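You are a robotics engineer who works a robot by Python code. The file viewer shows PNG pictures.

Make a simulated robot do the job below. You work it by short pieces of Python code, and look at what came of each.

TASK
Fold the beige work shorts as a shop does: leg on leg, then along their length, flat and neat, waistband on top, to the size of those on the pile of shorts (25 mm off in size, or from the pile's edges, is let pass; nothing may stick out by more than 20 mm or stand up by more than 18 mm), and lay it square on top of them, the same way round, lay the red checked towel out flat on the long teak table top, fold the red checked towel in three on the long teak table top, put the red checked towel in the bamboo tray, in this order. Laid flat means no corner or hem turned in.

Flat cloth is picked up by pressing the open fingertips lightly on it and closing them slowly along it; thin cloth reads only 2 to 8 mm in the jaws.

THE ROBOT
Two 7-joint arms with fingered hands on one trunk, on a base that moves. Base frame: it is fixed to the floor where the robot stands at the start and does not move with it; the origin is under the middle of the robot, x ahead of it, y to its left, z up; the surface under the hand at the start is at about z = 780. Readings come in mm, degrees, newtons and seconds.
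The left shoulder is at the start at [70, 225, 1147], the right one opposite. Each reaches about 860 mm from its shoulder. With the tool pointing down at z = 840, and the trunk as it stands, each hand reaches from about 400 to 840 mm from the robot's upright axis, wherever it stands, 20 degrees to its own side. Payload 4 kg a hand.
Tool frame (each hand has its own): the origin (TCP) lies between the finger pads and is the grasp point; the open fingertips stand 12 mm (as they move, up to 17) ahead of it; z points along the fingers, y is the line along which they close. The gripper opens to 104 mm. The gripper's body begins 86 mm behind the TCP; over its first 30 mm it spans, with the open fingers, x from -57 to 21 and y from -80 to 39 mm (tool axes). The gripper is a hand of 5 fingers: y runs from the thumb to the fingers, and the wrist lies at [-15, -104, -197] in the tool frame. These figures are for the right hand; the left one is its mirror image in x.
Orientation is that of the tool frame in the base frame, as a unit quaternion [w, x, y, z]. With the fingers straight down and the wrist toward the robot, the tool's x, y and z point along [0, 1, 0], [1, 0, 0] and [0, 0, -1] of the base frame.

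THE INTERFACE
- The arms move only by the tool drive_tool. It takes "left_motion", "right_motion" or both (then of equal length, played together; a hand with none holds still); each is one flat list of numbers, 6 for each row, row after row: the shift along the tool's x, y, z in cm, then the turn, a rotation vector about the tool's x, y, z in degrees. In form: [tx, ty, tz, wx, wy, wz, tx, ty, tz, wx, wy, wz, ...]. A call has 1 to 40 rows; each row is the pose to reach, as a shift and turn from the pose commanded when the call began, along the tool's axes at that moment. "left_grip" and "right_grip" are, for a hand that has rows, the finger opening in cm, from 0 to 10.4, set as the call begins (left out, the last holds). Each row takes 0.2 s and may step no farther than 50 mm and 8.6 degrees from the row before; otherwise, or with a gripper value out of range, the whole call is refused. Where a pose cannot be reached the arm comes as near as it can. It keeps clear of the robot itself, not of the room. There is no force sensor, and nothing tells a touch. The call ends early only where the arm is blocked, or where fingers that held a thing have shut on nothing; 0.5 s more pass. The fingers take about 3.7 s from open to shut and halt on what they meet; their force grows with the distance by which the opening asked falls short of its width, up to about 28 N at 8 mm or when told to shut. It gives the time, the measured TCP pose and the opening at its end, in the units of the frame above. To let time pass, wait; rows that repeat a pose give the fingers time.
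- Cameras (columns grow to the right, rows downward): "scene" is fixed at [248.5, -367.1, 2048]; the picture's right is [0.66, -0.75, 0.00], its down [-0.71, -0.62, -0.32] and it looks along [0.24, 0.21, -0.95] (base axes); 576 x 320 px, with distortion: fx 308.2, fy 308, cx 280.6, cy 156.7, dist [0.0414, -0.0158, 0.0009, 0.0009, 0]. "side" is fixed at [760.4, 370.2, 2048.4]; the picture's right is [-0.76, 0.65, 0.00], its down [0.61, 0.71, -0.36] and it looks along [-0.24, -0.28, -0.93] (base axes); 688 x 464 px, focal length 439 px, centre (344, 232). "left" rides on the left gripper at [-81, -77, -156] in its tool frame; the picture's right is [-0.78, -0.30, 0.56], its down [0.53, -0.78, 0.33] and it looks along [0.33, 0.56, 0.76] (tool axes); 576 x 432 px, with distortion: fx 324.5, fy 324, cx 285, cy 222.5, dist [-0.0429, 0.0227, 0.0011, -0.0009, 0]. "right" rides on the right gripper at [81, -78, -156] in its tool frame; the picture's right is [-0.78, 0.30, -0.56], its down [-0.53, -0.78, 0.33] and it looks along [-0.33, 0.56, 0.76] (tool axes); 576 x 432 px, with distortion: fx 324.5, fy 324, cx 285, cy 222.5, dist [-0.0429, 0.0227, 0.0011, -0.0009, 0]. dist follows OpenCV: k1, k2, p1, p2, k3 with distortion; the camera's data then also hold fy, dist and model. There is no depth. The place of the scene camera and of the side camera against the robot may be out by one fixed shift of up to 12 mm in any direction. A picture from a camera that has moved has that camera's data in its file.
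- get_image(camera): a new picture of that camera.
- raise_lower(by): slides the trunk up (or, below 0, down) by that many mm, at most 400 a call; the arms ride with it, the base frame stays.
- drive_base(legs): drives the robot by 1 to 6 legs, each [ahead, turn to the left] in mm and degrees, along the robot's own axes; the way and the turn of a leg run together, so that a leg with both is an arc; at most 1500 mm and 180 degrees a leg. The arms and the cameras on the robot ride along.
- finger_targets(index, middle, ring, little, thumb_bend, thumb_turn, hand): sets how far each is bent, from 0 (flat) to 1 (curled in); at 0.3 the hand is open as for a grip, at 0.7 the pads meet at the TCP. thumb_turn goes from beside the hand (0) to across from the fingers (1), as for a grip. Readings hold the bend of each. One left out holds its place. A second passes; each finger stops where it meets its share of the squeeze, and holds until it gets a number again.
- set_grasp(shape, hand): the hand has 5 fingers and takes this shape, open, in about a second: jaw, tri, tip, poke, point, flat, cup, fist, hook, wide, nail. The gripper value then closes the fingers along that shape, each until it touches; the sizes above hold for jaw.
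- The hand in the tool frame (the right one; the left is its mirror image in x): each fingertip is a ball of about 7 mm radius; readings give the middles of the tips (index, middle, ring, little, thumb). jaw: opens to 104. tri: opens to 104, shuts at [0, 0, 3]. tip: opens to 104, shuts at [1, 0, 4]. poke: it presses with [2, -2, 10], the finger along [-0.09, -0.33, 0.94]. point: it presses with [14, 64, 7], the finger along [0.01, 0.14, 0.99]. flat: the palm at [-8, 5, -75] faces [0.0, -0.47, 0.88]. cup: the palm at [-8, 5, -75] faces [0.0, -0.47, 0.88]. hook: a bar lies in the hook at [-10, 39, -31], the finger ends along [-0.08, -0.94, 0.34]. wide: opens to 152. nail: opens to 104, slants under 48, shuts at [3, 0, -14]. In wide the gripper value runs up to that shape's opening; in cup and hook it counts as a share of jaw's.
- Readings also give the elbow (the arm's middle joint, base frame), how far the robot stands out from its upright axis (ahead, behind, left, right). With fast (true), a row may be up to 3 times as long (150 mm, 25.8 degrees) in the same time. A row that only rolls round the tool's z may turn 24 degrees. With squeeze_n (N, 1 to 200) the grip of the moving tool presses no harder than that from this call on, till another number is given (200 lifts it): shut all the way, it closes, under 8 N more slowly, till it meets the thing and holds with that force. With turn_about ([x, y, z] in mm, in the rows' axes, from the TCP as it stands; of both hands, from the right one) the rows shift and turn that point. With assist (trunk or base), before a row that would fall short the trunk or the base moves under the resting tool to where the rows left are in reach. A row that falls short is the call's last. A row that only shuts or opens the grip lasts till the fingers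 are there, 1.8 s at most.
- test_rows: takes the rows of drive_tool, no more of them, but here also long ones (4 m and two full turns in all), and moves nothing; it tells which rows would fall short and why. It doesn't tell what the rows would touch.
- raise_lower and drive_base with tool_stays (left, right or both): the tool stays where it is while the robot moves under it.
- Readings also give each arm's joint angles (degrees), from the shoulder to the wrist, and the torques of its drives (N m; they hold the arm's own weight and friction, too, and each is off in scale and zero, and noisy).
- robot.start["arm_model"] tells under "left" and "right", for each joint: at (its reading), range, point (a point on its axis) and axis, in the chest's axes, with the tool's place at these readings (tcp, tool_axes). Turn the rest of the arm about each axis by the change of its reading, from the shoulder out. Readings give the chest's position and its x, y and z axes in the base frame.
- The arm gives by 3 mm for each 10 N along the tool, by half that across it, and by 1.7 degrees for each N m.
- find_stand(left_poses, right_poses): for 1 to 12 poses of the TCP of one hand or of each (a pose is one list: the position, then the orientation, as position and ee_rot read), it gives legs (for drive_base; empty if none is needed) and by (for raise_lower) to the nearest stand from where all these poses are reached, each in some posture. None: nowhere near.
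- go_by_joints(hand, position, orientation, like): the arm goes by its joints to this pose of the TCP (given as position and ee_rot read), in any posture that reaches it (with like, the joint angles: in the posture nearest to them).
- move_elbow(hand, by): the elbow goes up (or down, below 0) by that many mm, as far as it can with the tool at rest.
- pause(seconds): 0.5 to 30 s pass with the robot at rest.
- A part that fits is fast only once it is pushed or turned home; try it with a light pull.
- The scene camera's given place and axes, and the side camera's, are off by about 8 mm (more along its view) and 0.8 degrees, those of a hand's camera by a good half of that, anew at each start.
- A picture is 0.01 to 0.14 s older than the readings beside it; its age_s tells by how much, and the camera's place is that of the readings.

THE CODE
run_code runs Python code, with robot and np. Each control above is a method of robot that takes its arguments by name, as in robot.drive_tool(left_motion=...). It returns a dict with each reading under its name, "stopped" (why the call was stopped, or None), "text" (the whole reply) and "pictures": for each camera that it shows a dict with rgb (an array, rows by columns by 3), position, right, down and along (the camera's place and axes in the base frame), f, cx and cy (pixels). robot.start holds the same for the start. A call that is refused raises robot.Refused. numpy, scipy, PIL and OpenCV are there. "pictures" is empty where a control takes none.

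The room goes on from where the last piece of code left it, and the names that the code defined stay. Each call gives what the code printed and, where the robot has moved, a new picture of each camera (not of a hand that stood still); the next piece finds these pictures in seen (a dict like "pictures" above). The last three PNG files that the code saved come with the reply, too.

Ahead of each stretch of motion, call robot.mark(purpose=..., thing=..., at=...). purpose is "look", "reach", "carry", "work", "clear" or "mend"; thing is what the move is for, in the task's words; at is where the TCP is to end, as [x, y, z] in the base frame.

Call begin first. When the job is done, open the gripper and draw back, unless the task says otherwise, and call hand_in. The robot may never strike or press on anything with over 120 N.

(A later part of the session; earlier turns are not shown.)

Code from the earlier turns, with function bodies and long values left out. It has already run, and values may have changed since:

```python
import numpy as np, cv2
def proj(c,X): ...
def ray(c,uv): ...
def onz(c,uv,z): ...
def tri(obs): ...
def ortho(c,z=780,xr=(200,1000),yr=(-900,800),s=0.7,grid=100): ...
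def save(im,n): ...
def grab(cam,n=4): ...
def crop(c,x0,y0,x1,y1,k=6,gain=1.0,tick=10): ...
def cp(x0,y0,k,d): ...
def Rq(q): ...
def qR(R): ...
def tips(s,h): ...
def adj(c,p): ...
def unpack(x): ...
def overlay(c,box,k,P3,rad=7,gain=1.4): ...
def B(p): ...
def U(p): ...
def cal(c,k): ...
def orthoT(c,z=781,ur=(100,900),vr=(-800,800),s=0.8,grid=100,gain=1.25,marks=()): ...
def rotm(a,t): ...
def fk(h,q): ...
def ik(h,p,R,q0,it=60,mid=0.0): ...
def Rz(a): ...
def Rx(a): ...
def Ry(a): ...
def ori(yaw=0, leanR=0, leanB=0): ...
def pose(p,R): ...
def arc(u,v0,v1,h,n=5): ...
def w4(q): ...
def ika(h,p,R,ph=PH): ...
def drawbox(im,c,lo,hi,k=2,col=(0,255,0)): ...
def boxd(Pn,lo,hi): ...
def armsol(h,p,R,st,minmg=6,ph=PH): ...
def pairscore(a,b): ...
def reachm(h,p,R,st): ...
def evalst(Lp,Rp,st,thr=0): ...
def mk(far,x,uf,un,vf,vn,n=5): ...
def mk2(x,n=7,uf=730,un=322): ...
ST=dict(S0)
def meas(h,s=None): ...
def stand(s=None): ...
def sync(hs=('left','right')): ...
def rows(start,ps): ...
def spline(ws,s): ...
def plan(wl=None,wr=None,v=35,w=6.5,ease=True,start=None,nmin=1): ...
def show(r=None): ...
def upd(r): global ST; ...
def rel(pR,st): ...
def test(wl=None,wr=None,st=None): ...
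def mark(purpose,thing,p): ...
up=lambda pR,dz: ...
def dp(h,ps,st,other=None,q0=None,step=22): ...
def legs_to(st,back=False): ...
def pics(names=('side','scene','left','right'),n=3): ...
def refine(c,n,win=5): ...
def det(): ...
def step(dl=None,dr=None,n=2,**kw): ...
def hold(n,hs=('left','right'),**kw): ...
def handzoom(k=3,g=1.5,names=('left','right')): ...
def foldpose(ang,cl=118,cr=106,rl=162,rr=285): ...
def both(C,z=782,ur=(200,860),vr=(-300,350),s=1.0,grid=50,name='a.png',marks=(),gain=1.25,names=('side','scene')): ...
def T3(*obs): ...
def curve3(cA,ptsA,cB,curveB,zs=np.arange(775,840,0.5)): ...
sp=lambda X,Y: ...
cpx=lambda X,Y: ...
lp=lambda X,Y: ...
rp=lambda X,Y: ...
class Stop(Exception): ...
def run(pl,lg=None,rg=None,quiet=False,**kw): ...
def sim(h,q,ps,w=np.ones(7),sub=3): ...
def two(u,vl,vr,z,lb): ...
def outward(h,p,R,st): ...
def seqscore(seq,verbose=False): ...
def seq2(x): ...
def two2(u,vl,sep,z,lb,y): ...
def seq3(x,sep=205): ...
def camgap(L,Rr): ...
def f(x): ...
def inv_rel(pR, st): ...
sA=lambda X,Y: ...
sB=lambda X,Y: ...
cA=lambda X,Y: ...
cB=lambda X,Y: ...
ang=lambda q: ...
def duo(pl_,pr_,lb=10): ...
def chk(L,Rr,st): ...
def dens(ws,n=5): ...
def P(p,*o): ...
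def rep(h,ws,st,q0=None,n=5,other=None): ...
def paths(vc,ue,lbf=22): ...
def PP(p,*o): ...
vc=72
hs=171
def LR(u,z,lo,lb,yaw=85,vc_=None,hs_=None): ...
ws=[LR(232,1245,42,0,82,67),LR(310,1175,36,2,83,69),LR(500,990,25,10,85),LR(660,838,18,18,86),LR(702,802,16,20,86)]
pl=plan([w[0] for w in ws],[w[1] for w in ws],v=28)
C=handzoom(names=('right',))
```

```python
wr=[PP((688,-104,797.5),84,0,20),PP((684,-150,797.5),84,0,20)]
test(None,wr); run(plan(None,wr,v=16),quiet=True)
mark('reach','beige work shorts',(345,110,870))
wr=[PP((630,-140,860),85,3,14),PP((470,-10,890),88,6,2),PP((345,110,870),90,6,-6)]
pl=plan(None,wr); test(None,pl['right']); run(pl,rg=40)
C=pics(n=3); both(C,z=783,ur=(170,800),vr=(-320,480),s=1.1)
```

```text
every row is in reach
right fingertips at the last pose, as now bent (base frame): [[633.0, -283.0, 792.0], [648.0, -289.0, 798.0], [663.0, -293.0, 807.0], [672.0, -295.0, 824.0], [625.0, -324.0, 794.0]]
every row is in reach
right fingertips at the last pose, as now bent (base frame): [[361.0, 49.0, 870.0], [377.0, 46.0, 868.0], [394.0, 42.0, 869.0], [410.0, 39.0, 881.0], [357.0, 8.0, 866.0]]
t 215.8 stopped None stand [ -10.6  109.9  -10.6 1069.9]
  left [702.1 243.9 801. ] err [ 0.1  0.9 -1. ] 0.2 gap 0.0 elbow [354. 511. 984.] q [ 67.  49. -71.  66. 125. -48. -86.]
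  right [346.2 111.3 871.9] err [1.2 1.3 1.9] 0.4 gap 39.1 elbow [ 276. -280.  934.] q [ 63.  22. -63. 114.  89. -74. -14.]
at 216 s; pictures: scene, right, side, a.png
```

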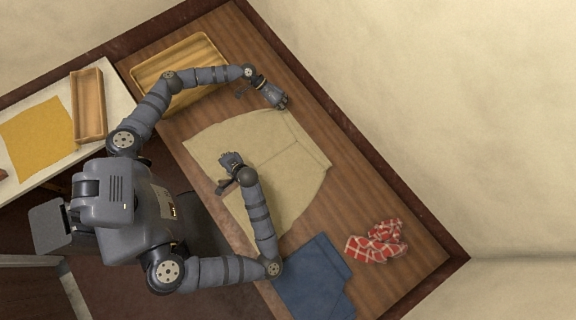

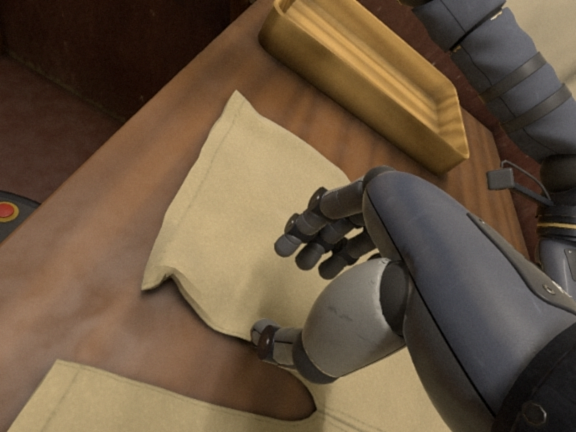

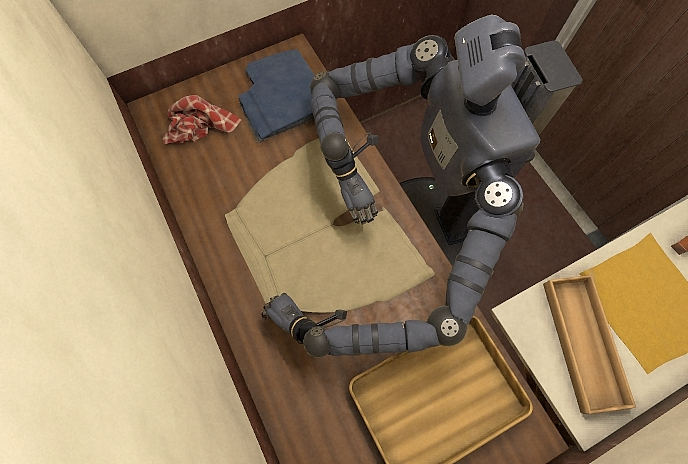

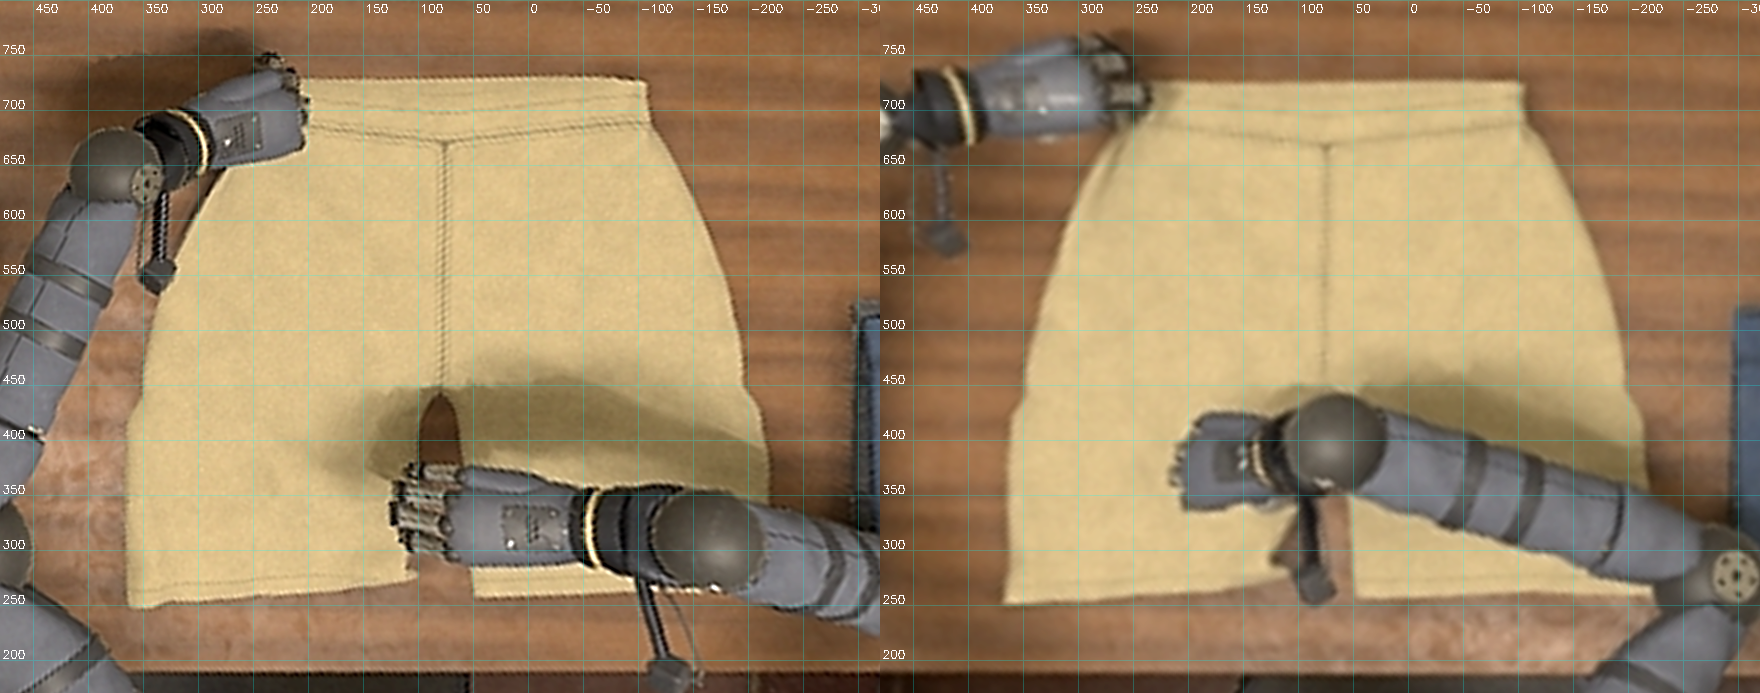

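```python
mark('work','beige work shorts',(232,94,796))
run(plan(None,[PP((350,96,820),90,0,0),PP((347,94,796.3),90,0,0)],v=22),quiet=True)
print(meas('right')[0],U(ST['right_elbow']))
run(plan(None,[PP((232,94,796.0),90,0,0)],v=18),quiet=True)
print(meas('right')[0],U(ST['right_elbow']))
mark('reach','beige work shorts',(290,230,860))
wr=[PP((240,110,830),90,4,-4),PP((290,230,860),92,10,-10)]
pl=plan(None,wr); test(None,pl['right']); run(pl)
C=pics(n=3); both(C,z=783,ur=(170,800),vr=(-320,480),s=1.1)
```

```text
[348.  95. 798.] [ 256.5 -289.8  913. ]
[233.4  95.6 797.4] [ 230.9 -303.   892. ]
every row is in reach
right fingertips at the last pose, as now bent (base frame): [[336.0, 186.0, 864.0], [352.0, 183.0, 861.0], [370.0, 180.0, 861.0], [386.0, 176.0, 871.0], [331.0, 131.0, 854.0]]
t 221.1 stopped None stand [ -10.4  109.8  -10.6 1069.9]
  left [702.2 243.9 801. ] err [ 0.2  0.9 -1. ] 0.2 gap 0.0 elbow [354. 511. 984.] q [ 67.  49. -71.  66. 125. -48. -86.]
  right [292.  231.6 861.8] err [2.  1.6 1.8] 0.4 gap 39.3 elbow [ 297. -185.  905.] q [ 59.   5. -69. 111.  79. -69.  -4.]
at 221 s; pictures: scene, right, side, a.png
```

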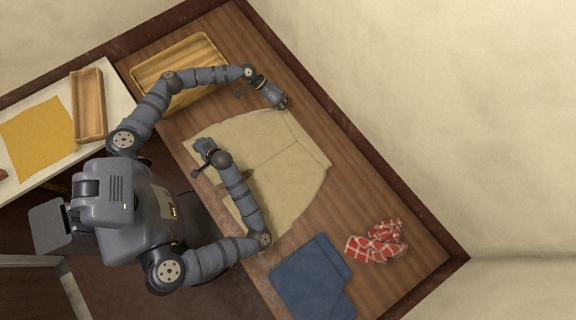

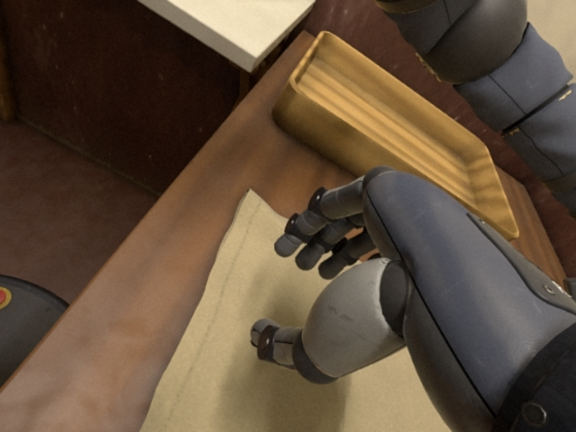

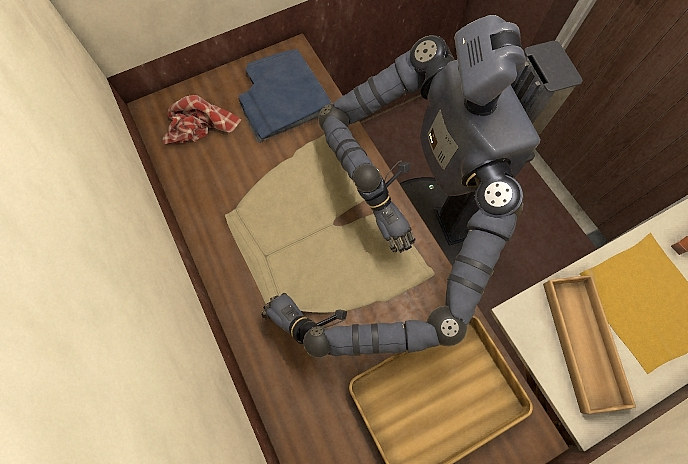

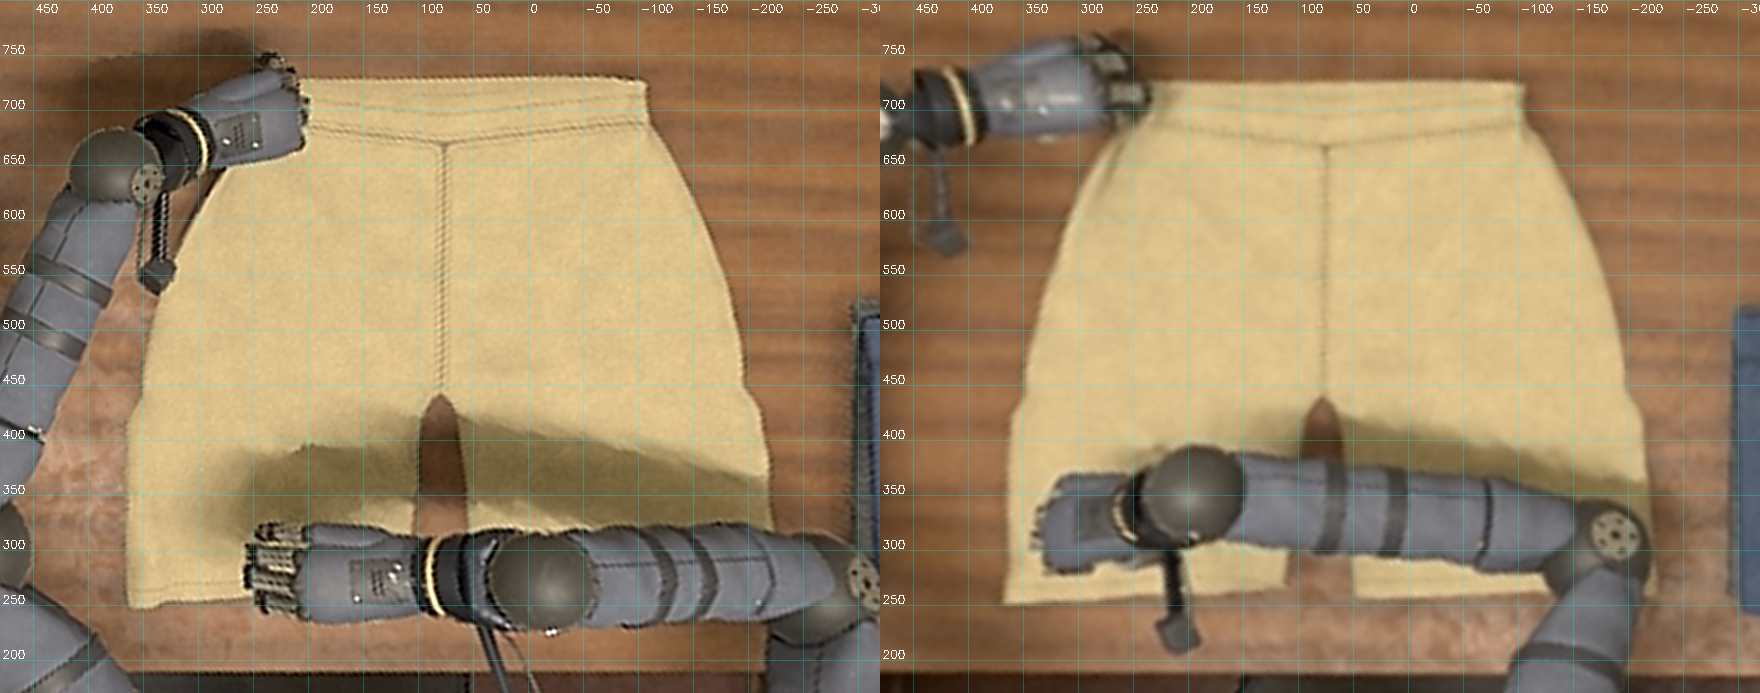

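```python
save(np.hstack([crop(C['right'],130,160,330,432,3,1.4),crop(C['side'],350,220,450,330,8,1.2)[:816],crop(C['scene'],170,100,260,190,8,1.2)[:720].repeat(1,0)[np.clip(np.arange(816),0,719)]]),'a.png')
save(np.hstack([orthoT(C[k],z=783,ur=(200,480),vr=(200,430),s=2.6,grid=50) for k in ('right','side','scene')]),'b.png')
T3((C['right'],(250,189)),(C['side'],(434,273)))
save(crop(C['left'],250,200,576,432,3,1.4),'h.png')
```

```text
[251.2 361.4 793.1] [0.8, 0.8]
at 221 s; pictures: b.png, h.png
```

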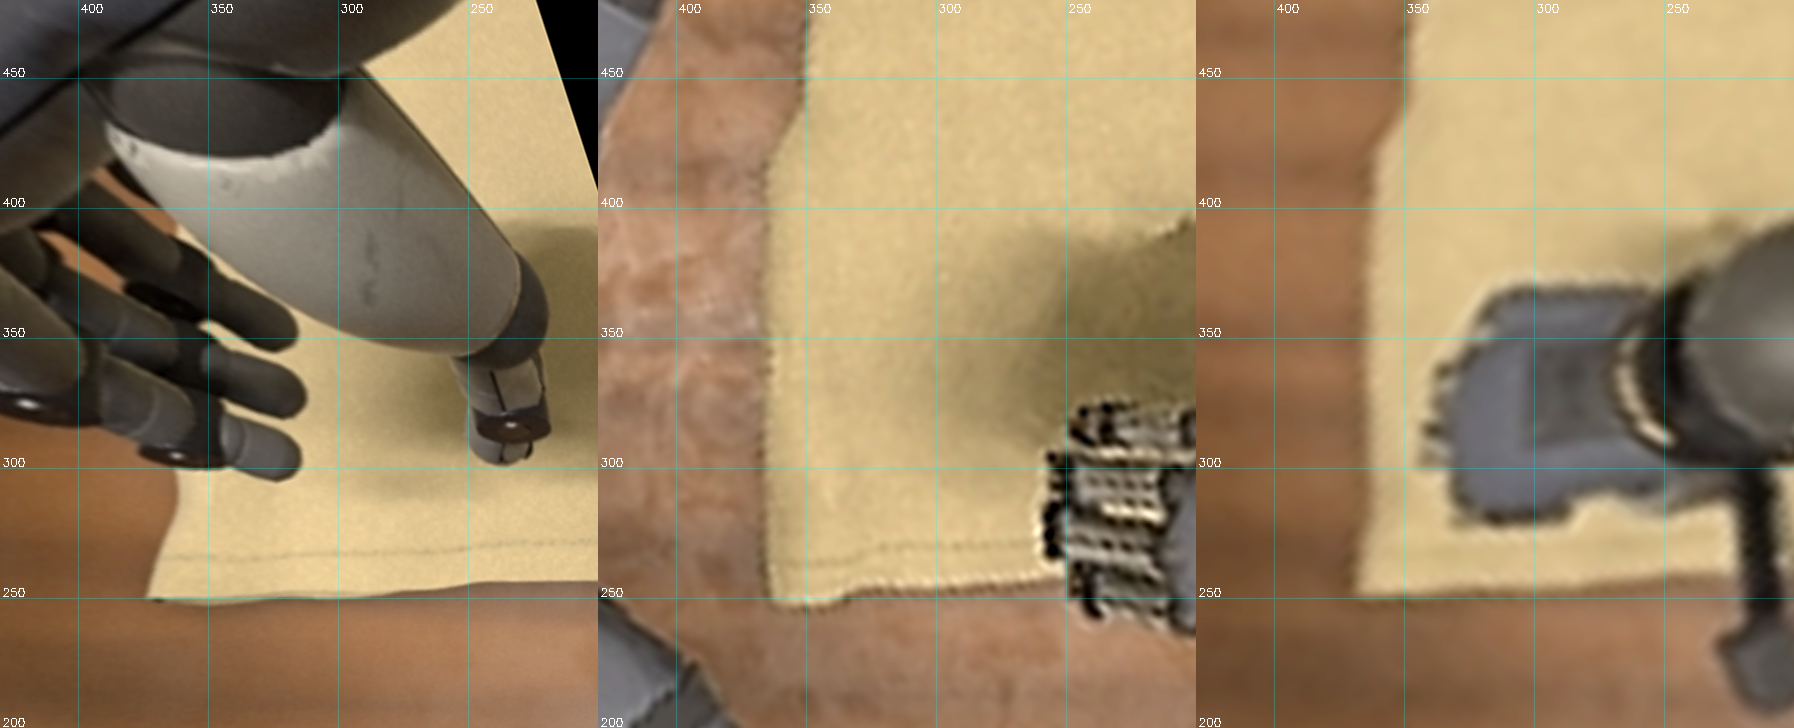

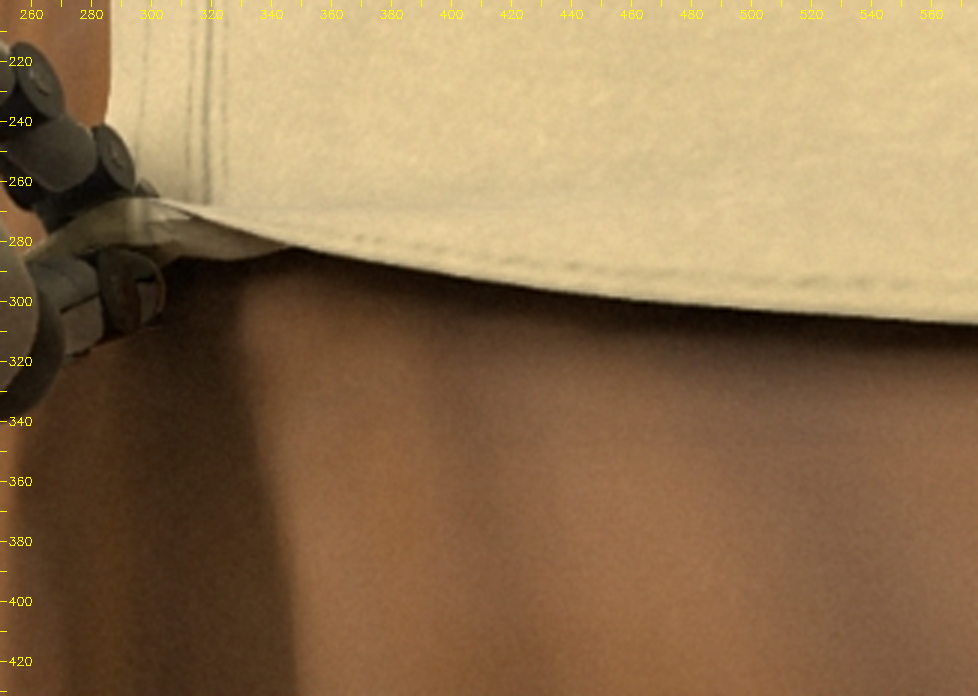

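View /workdir/runs/start0/a.png

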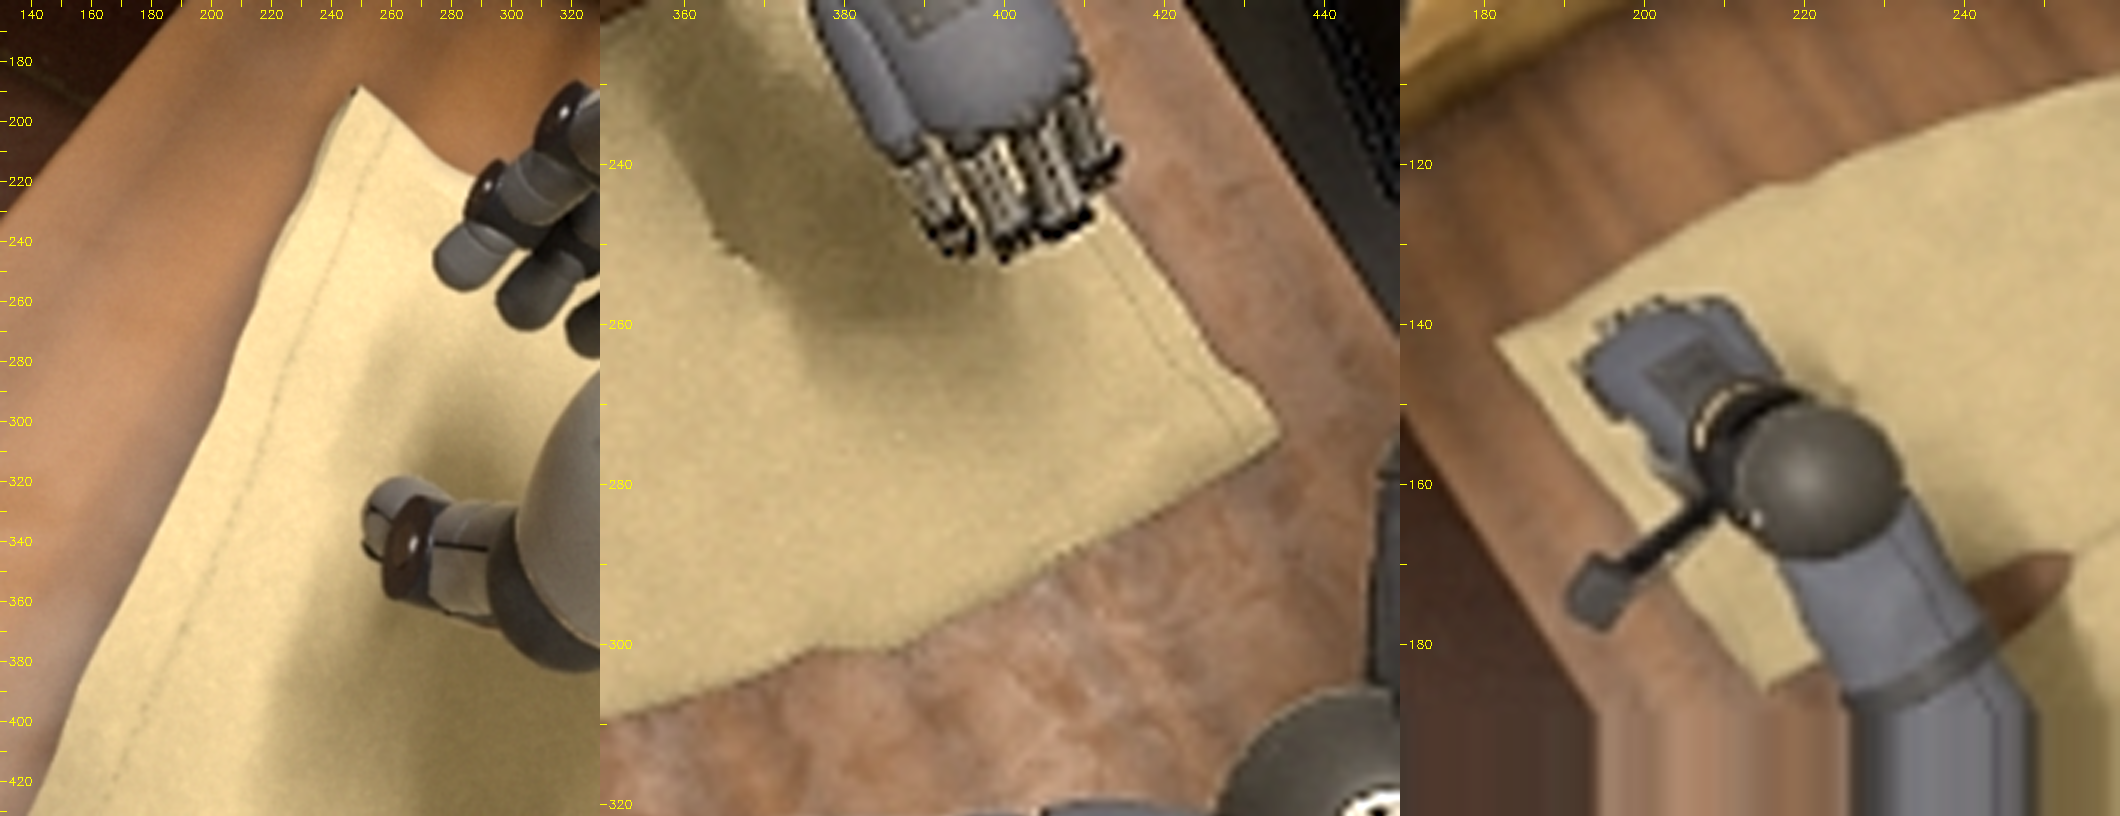

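```python
mark('reach','beige work shorts',(280,335,825))
wr=[PP((284,310,845),92,6,-9),PP((280,335,825),92,3,-8)]
pl=plan(None,wr); test(None,pl['right']+[PP((274,348,791),92,0,-8)]); run(pl)
C=pics(['right','side'],3); save(np.hstack([crop(C['right'],130,200,330,432,4,1.4),crop(C['side'],370,220,470,336,8,1.2)]),'h.png')
```

```text
every row is in reach
right fingertips at the last pose, as now bent (base frame): [[348.0, 304.0, 790.0], [364.0, 301.0, 787.0], [381.0, 298.0, 788.0], [398.0, 296.0, 799.0], [343.0, 249.0, 790.0]]
t 222.6 stopped None stand [ -10.3  109.8  -10.6 1070.5]
  left [702.3 243.8 800.7] err [ 0.3  0.8 -1.3] 0.2 gap 0.0 elbow [354. 511. 985.] q [ 67.  49. -71.  66. 125. -48. -86.]
  right [282.1 336.4 827.2] err [2.1 1.4 2.2] 0.3 gap 39.3 elbow [334. -87. 984.] q [ 74. -13. -88.  93.  80. -56.   4.]
at 223 s; pictures: scene, right, side, h.png
```

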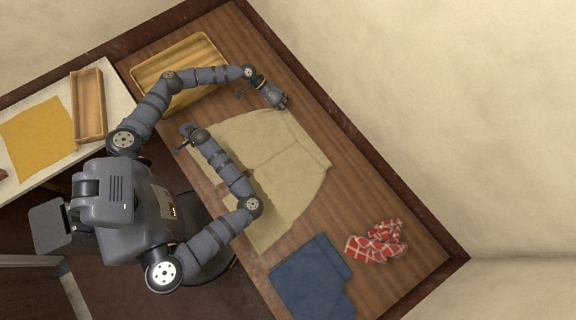

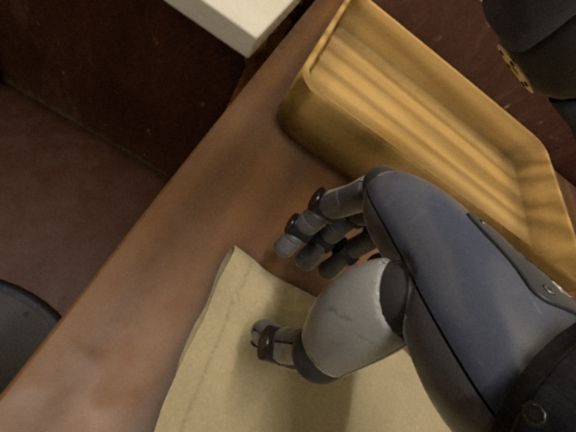

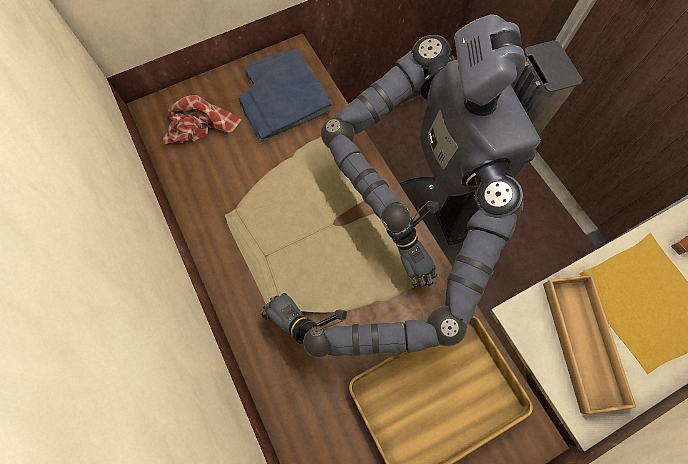

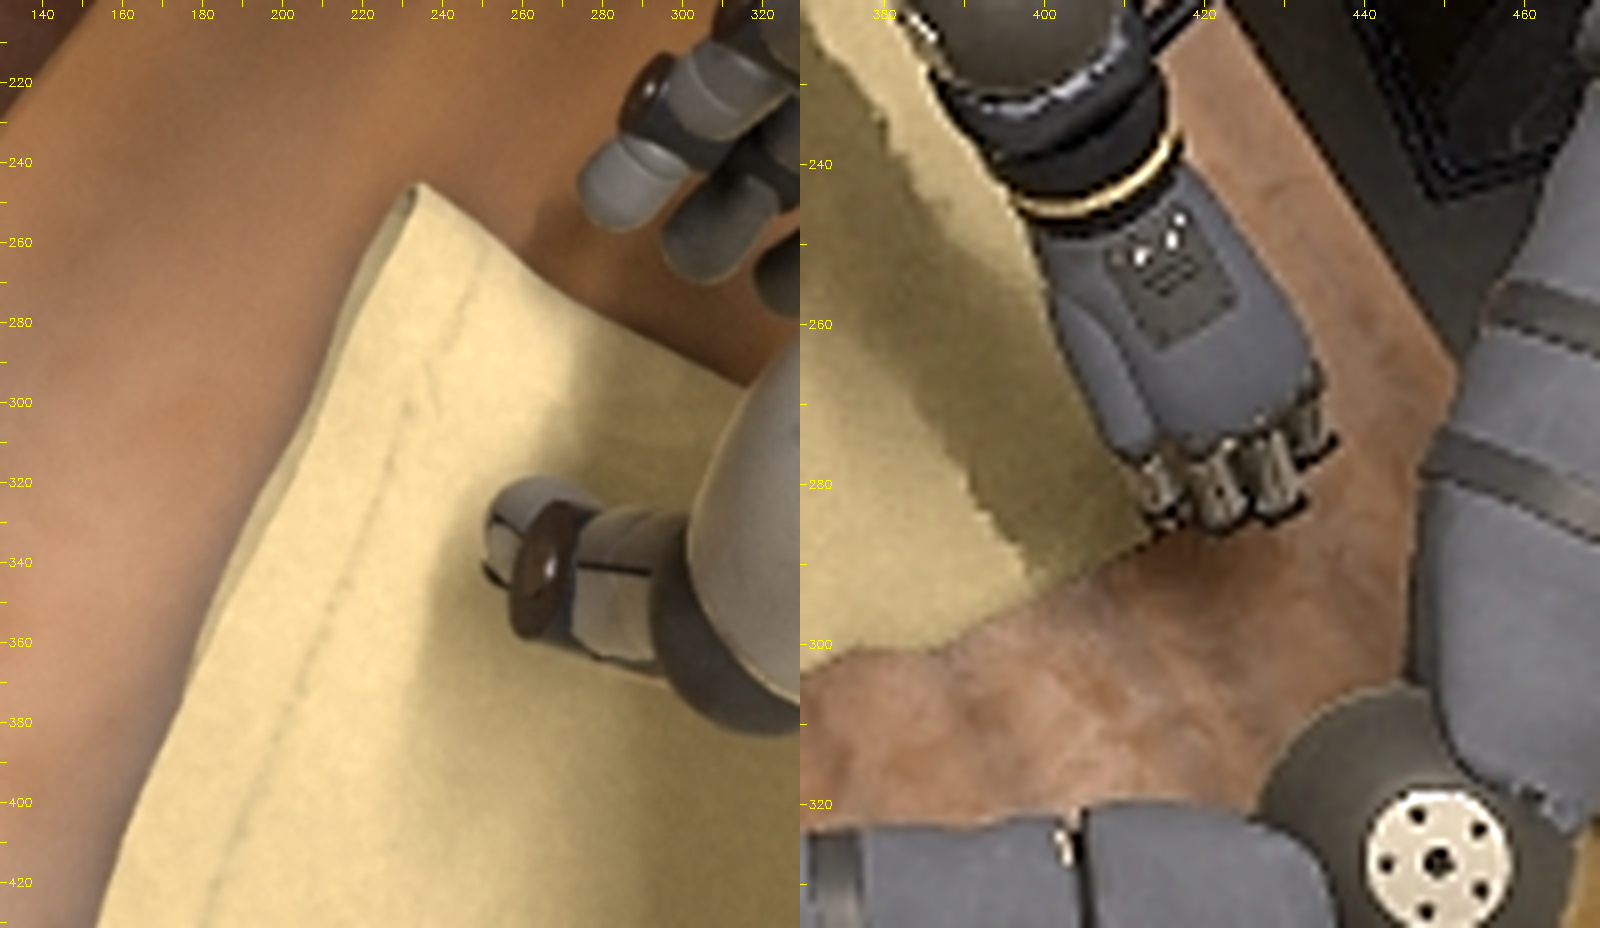

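```python
C=pics(n=4); both(C,z=783,ur=(200,780),vr=(-280,420),s=1.35,name='b.png')
save(np.hstack([crop(C['side'],320,170,420,260,9,1.2),crop(C['scene'],195,155,285,245,9,1.2)]),'c.png')
```

```text
at 223 s; pictures: b.png, c.png
```

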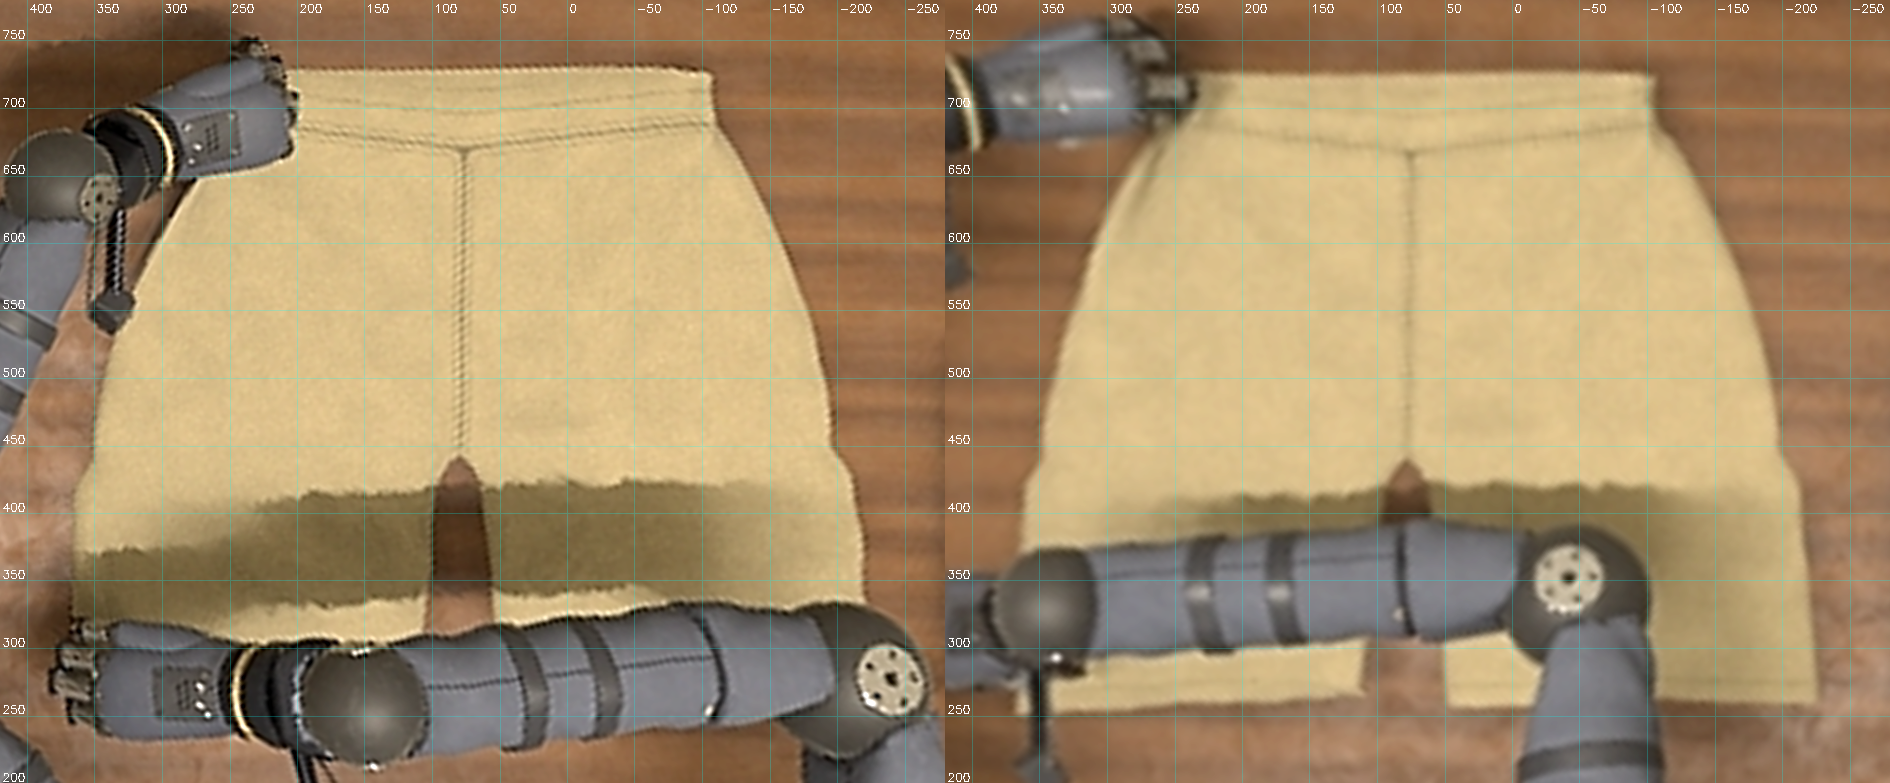

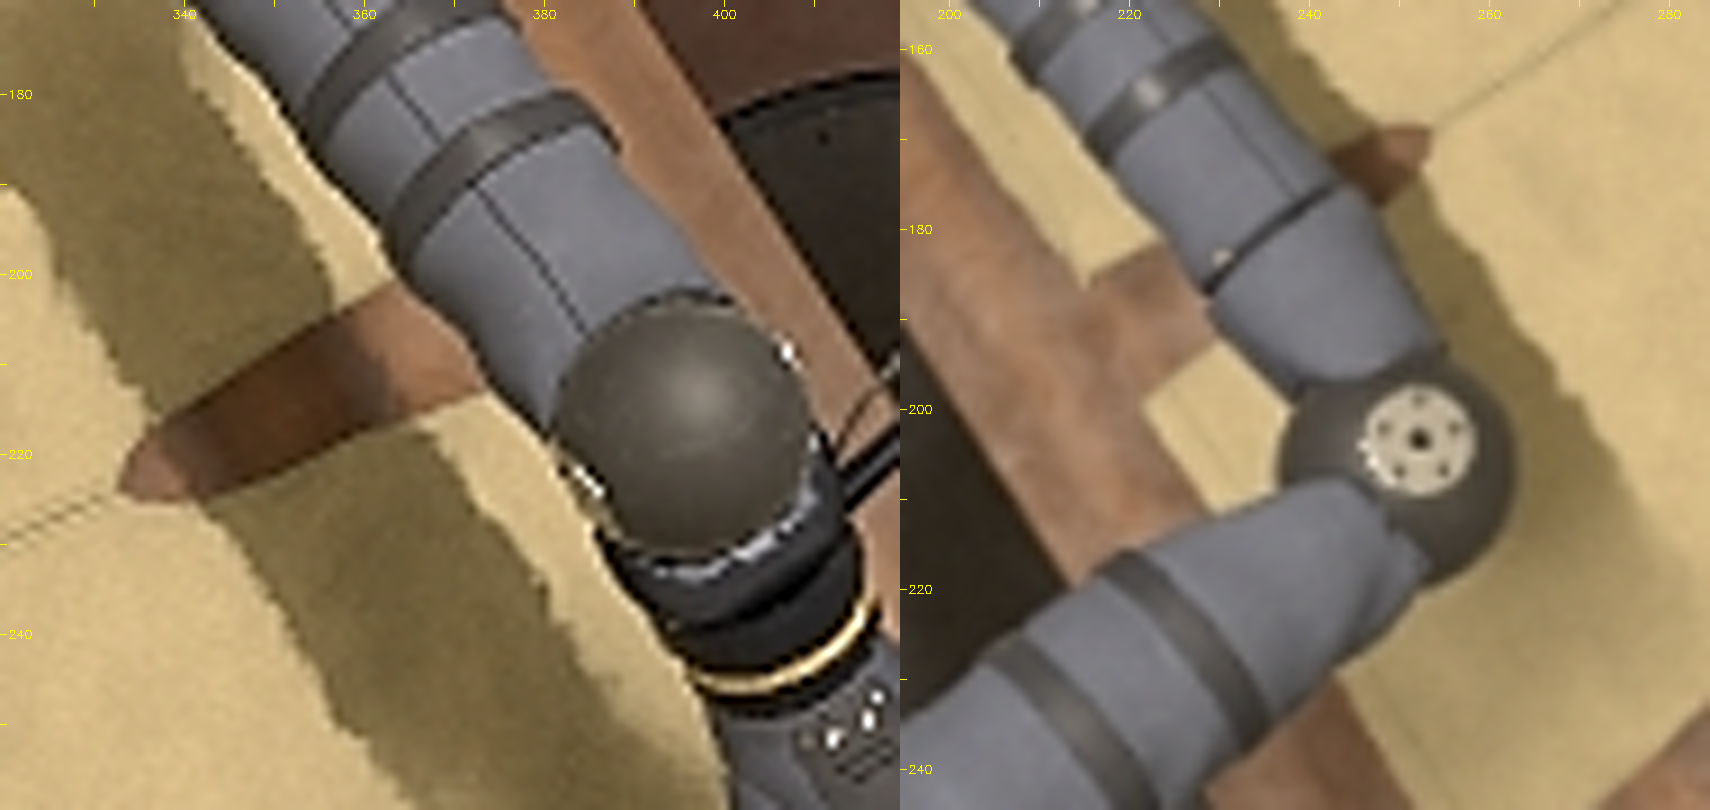

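```python
mark('reach','beige work shorts',(272,350,791))
run(plan(None,[PP((272,350,806),92,0,-8)],v=20),quiet=True)
run(plan(None,[PP((271,349,788.8),92,0,-8)],v=9),quiet=True); print(meas('right')[0])
hold(1,('right',),rg=0); det()
run(plan(None,[PP((271,343,815),92,0,-8)],v=15)); det(); C=handzoom(names=('right',))
```

```text
[272.9 351.  793.2]
t 226.8 stopped None stand [ -10.9  109.9  -10.6 1070.5]
  left [701.6 243.8 801.7] err [-0.4  0.8 -0.3] 0.2 gap 0.0 elbow [354. 511. 985.] q [ 67.  49. -71.  66. 125. -48. -86.]
  right [272.4 350.9 793. ] err [1.4 1.9 4.2] 0.6 gap 0.0 elbow [327. -65. 972.] q [ 72. -17. -92.  89.  78. -56.   4.]
   left [[-6.2, 2.2, 4.3], [5.5, 2.9, 5.5], [27.3, -1.0, 1.2], [0.9, -10.9, 3.3]] [16.13, 3.23, 10.03, 1.7, 0.61, 0.43, 0.01]
   right [[6.0, 1.9, 4.0], [-11.8, 2.4, 3.6], [-28.1, -0.3, 1.3], [-1.2, -11.8, 2.1]] [8.61, -4.65, 5.59, 2.57, -0.01, 0.5, -0.02]
t 228.1 stopped None stand [ -10.3  110.1  -10.6 1070.5]
  left [702.  243.9 801.3] err [ 0.   0.9 -0.7] 0.2 gap 0.0 elbow [354. 511. 985.] q [ 67.  49. -71.  66. 125. -48. -86.]
  right [273.8 344.4 817.3] err [2.8 1.4 2.3] 0.5 gap 0.0 elbow [331. -70. 983.] q [ 74. -16. -89.  91.  79. -58.   5.]
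   left [[-6.2, 2.2, 4.3], [5.5, 2.9, 5.5], [27.3, -1.0, 1.2], [0.9, -10.9, 3.3]] [16.69, 3.16, 9.75, 2.22, 0.62, 0.5, -0.07]
   right [[8.7, 1.2, 4.2], [-12.8, 2.3, 5.6], [-28.1, -0.3, 1.3], [0.3, -11.5, 2.8]] [9.63, -5.93, 7.5, 2.55, 0.24, 0.87, 0.04]
at 228 s; pictures: scene, right, side, h.png
```

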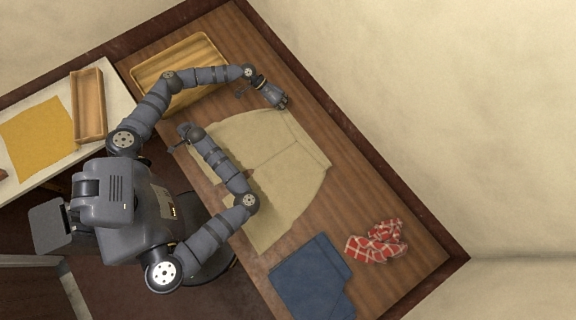

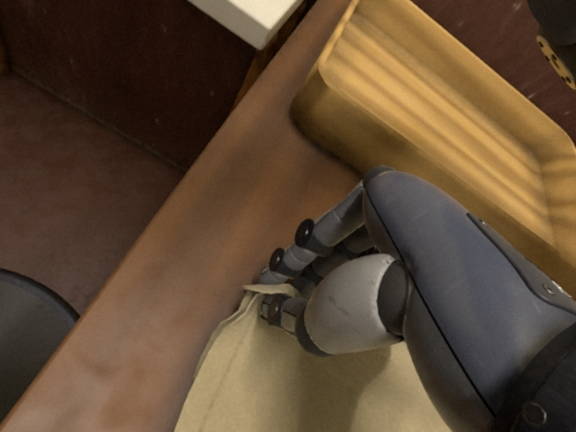

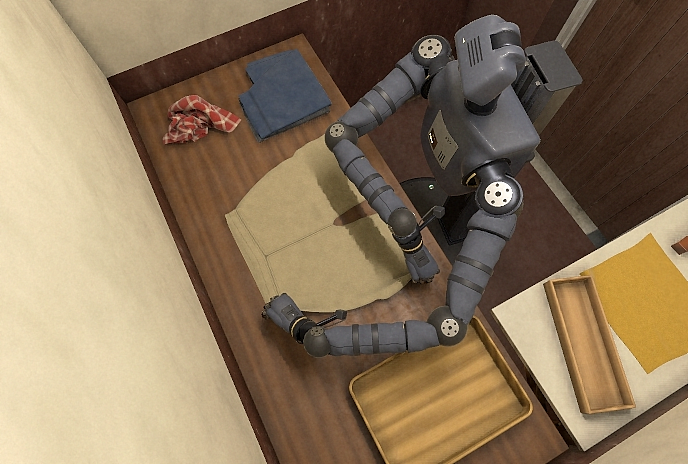

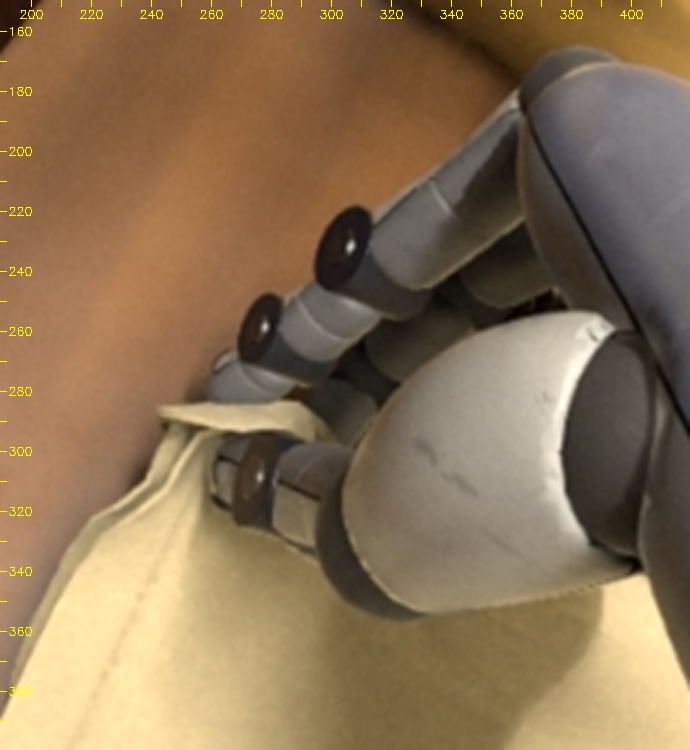

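```python
wl=[PP((702,165,878),-86,-10,21),PP((702,75,932),-86,-5,22),PP((702,0,880),-86,-2,24),PP((702,-62,826),-86,0,25)]
wr=[PP((271,220,940),92,4,-12),PP((271,80,1020),92,8,-14),PP((271,-45,928),92,12,-10),PP((271,-138,838),92,15,-6)]
pl=plan(wl,wr,v=30); t=test(pl['left']+[PP((702,-92,802),-86,0,25)],pl['right']+[PP((271,-180,802),92,18,-4)])
if 'short' not in t:
    mark('work','beige work shorts',wr[-1][0]); run(pl); det()
    C=pics(n=3); both(C,z=785,ur=(200,780),vr=(-300,200),s=1.5,name='a.png')
```

```text
every row is in reach
left fingertips at the last pose, as now bent (base frame): [[658.0, -253.0, 794.0], [669.0, -255.0, 798.0], [687.0, -254.0, 812.0], [695.0, -257.0, 829.0], [666.0, -240.0, 798.0]]
right fingertips at the last pose, as now bent (base frame): [[215.0, -232.0, 800.0], [235.0, -235.0, 798.0], [250.0, -241.0, 801.0], [265.0, -246.0, 813.0], [220.0, -246.0, 796.0]]
t 233.4 stopped None stand [ -10.4  109.6  -10.6 1069.4]
  left [701.7 -61.5 824.4] err [-0.3  0.5 -1.6] 0.2 gap 0.0 elbow [ 426.  281. 1038.] q [ 85.   7. -92.  50.  93. -39. -44.]
  right [ 270.5 -137.2  839.5] err [-0.5  0.8  1.5] 0.4 gap 0.0 elbow [  44. -449. 1011.] q [ 50.  75. -59. 123. 127. -68. -67.]
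   left [[-6.2, 2.2, 4.3], [5.5, 2.9, 5.5], [27.3, -1.0, 1.2], [0.9, -10.9, 3.3]] [20.75, -0.49, 8.31, 0.65, -0.2, 1.0, -0.07]
   right [[7.0, 1.7, 4.7], [-12.0, 2.8, 4.6], [-28.0, 0.1, -0.2], [-0.9, -12.5, 3.0]] [7.43, 9.16, 6.12, 2.77, 0.9, 0.11, 0.13]
at 234 s; pictures: scene, right, left, side, a.png
```

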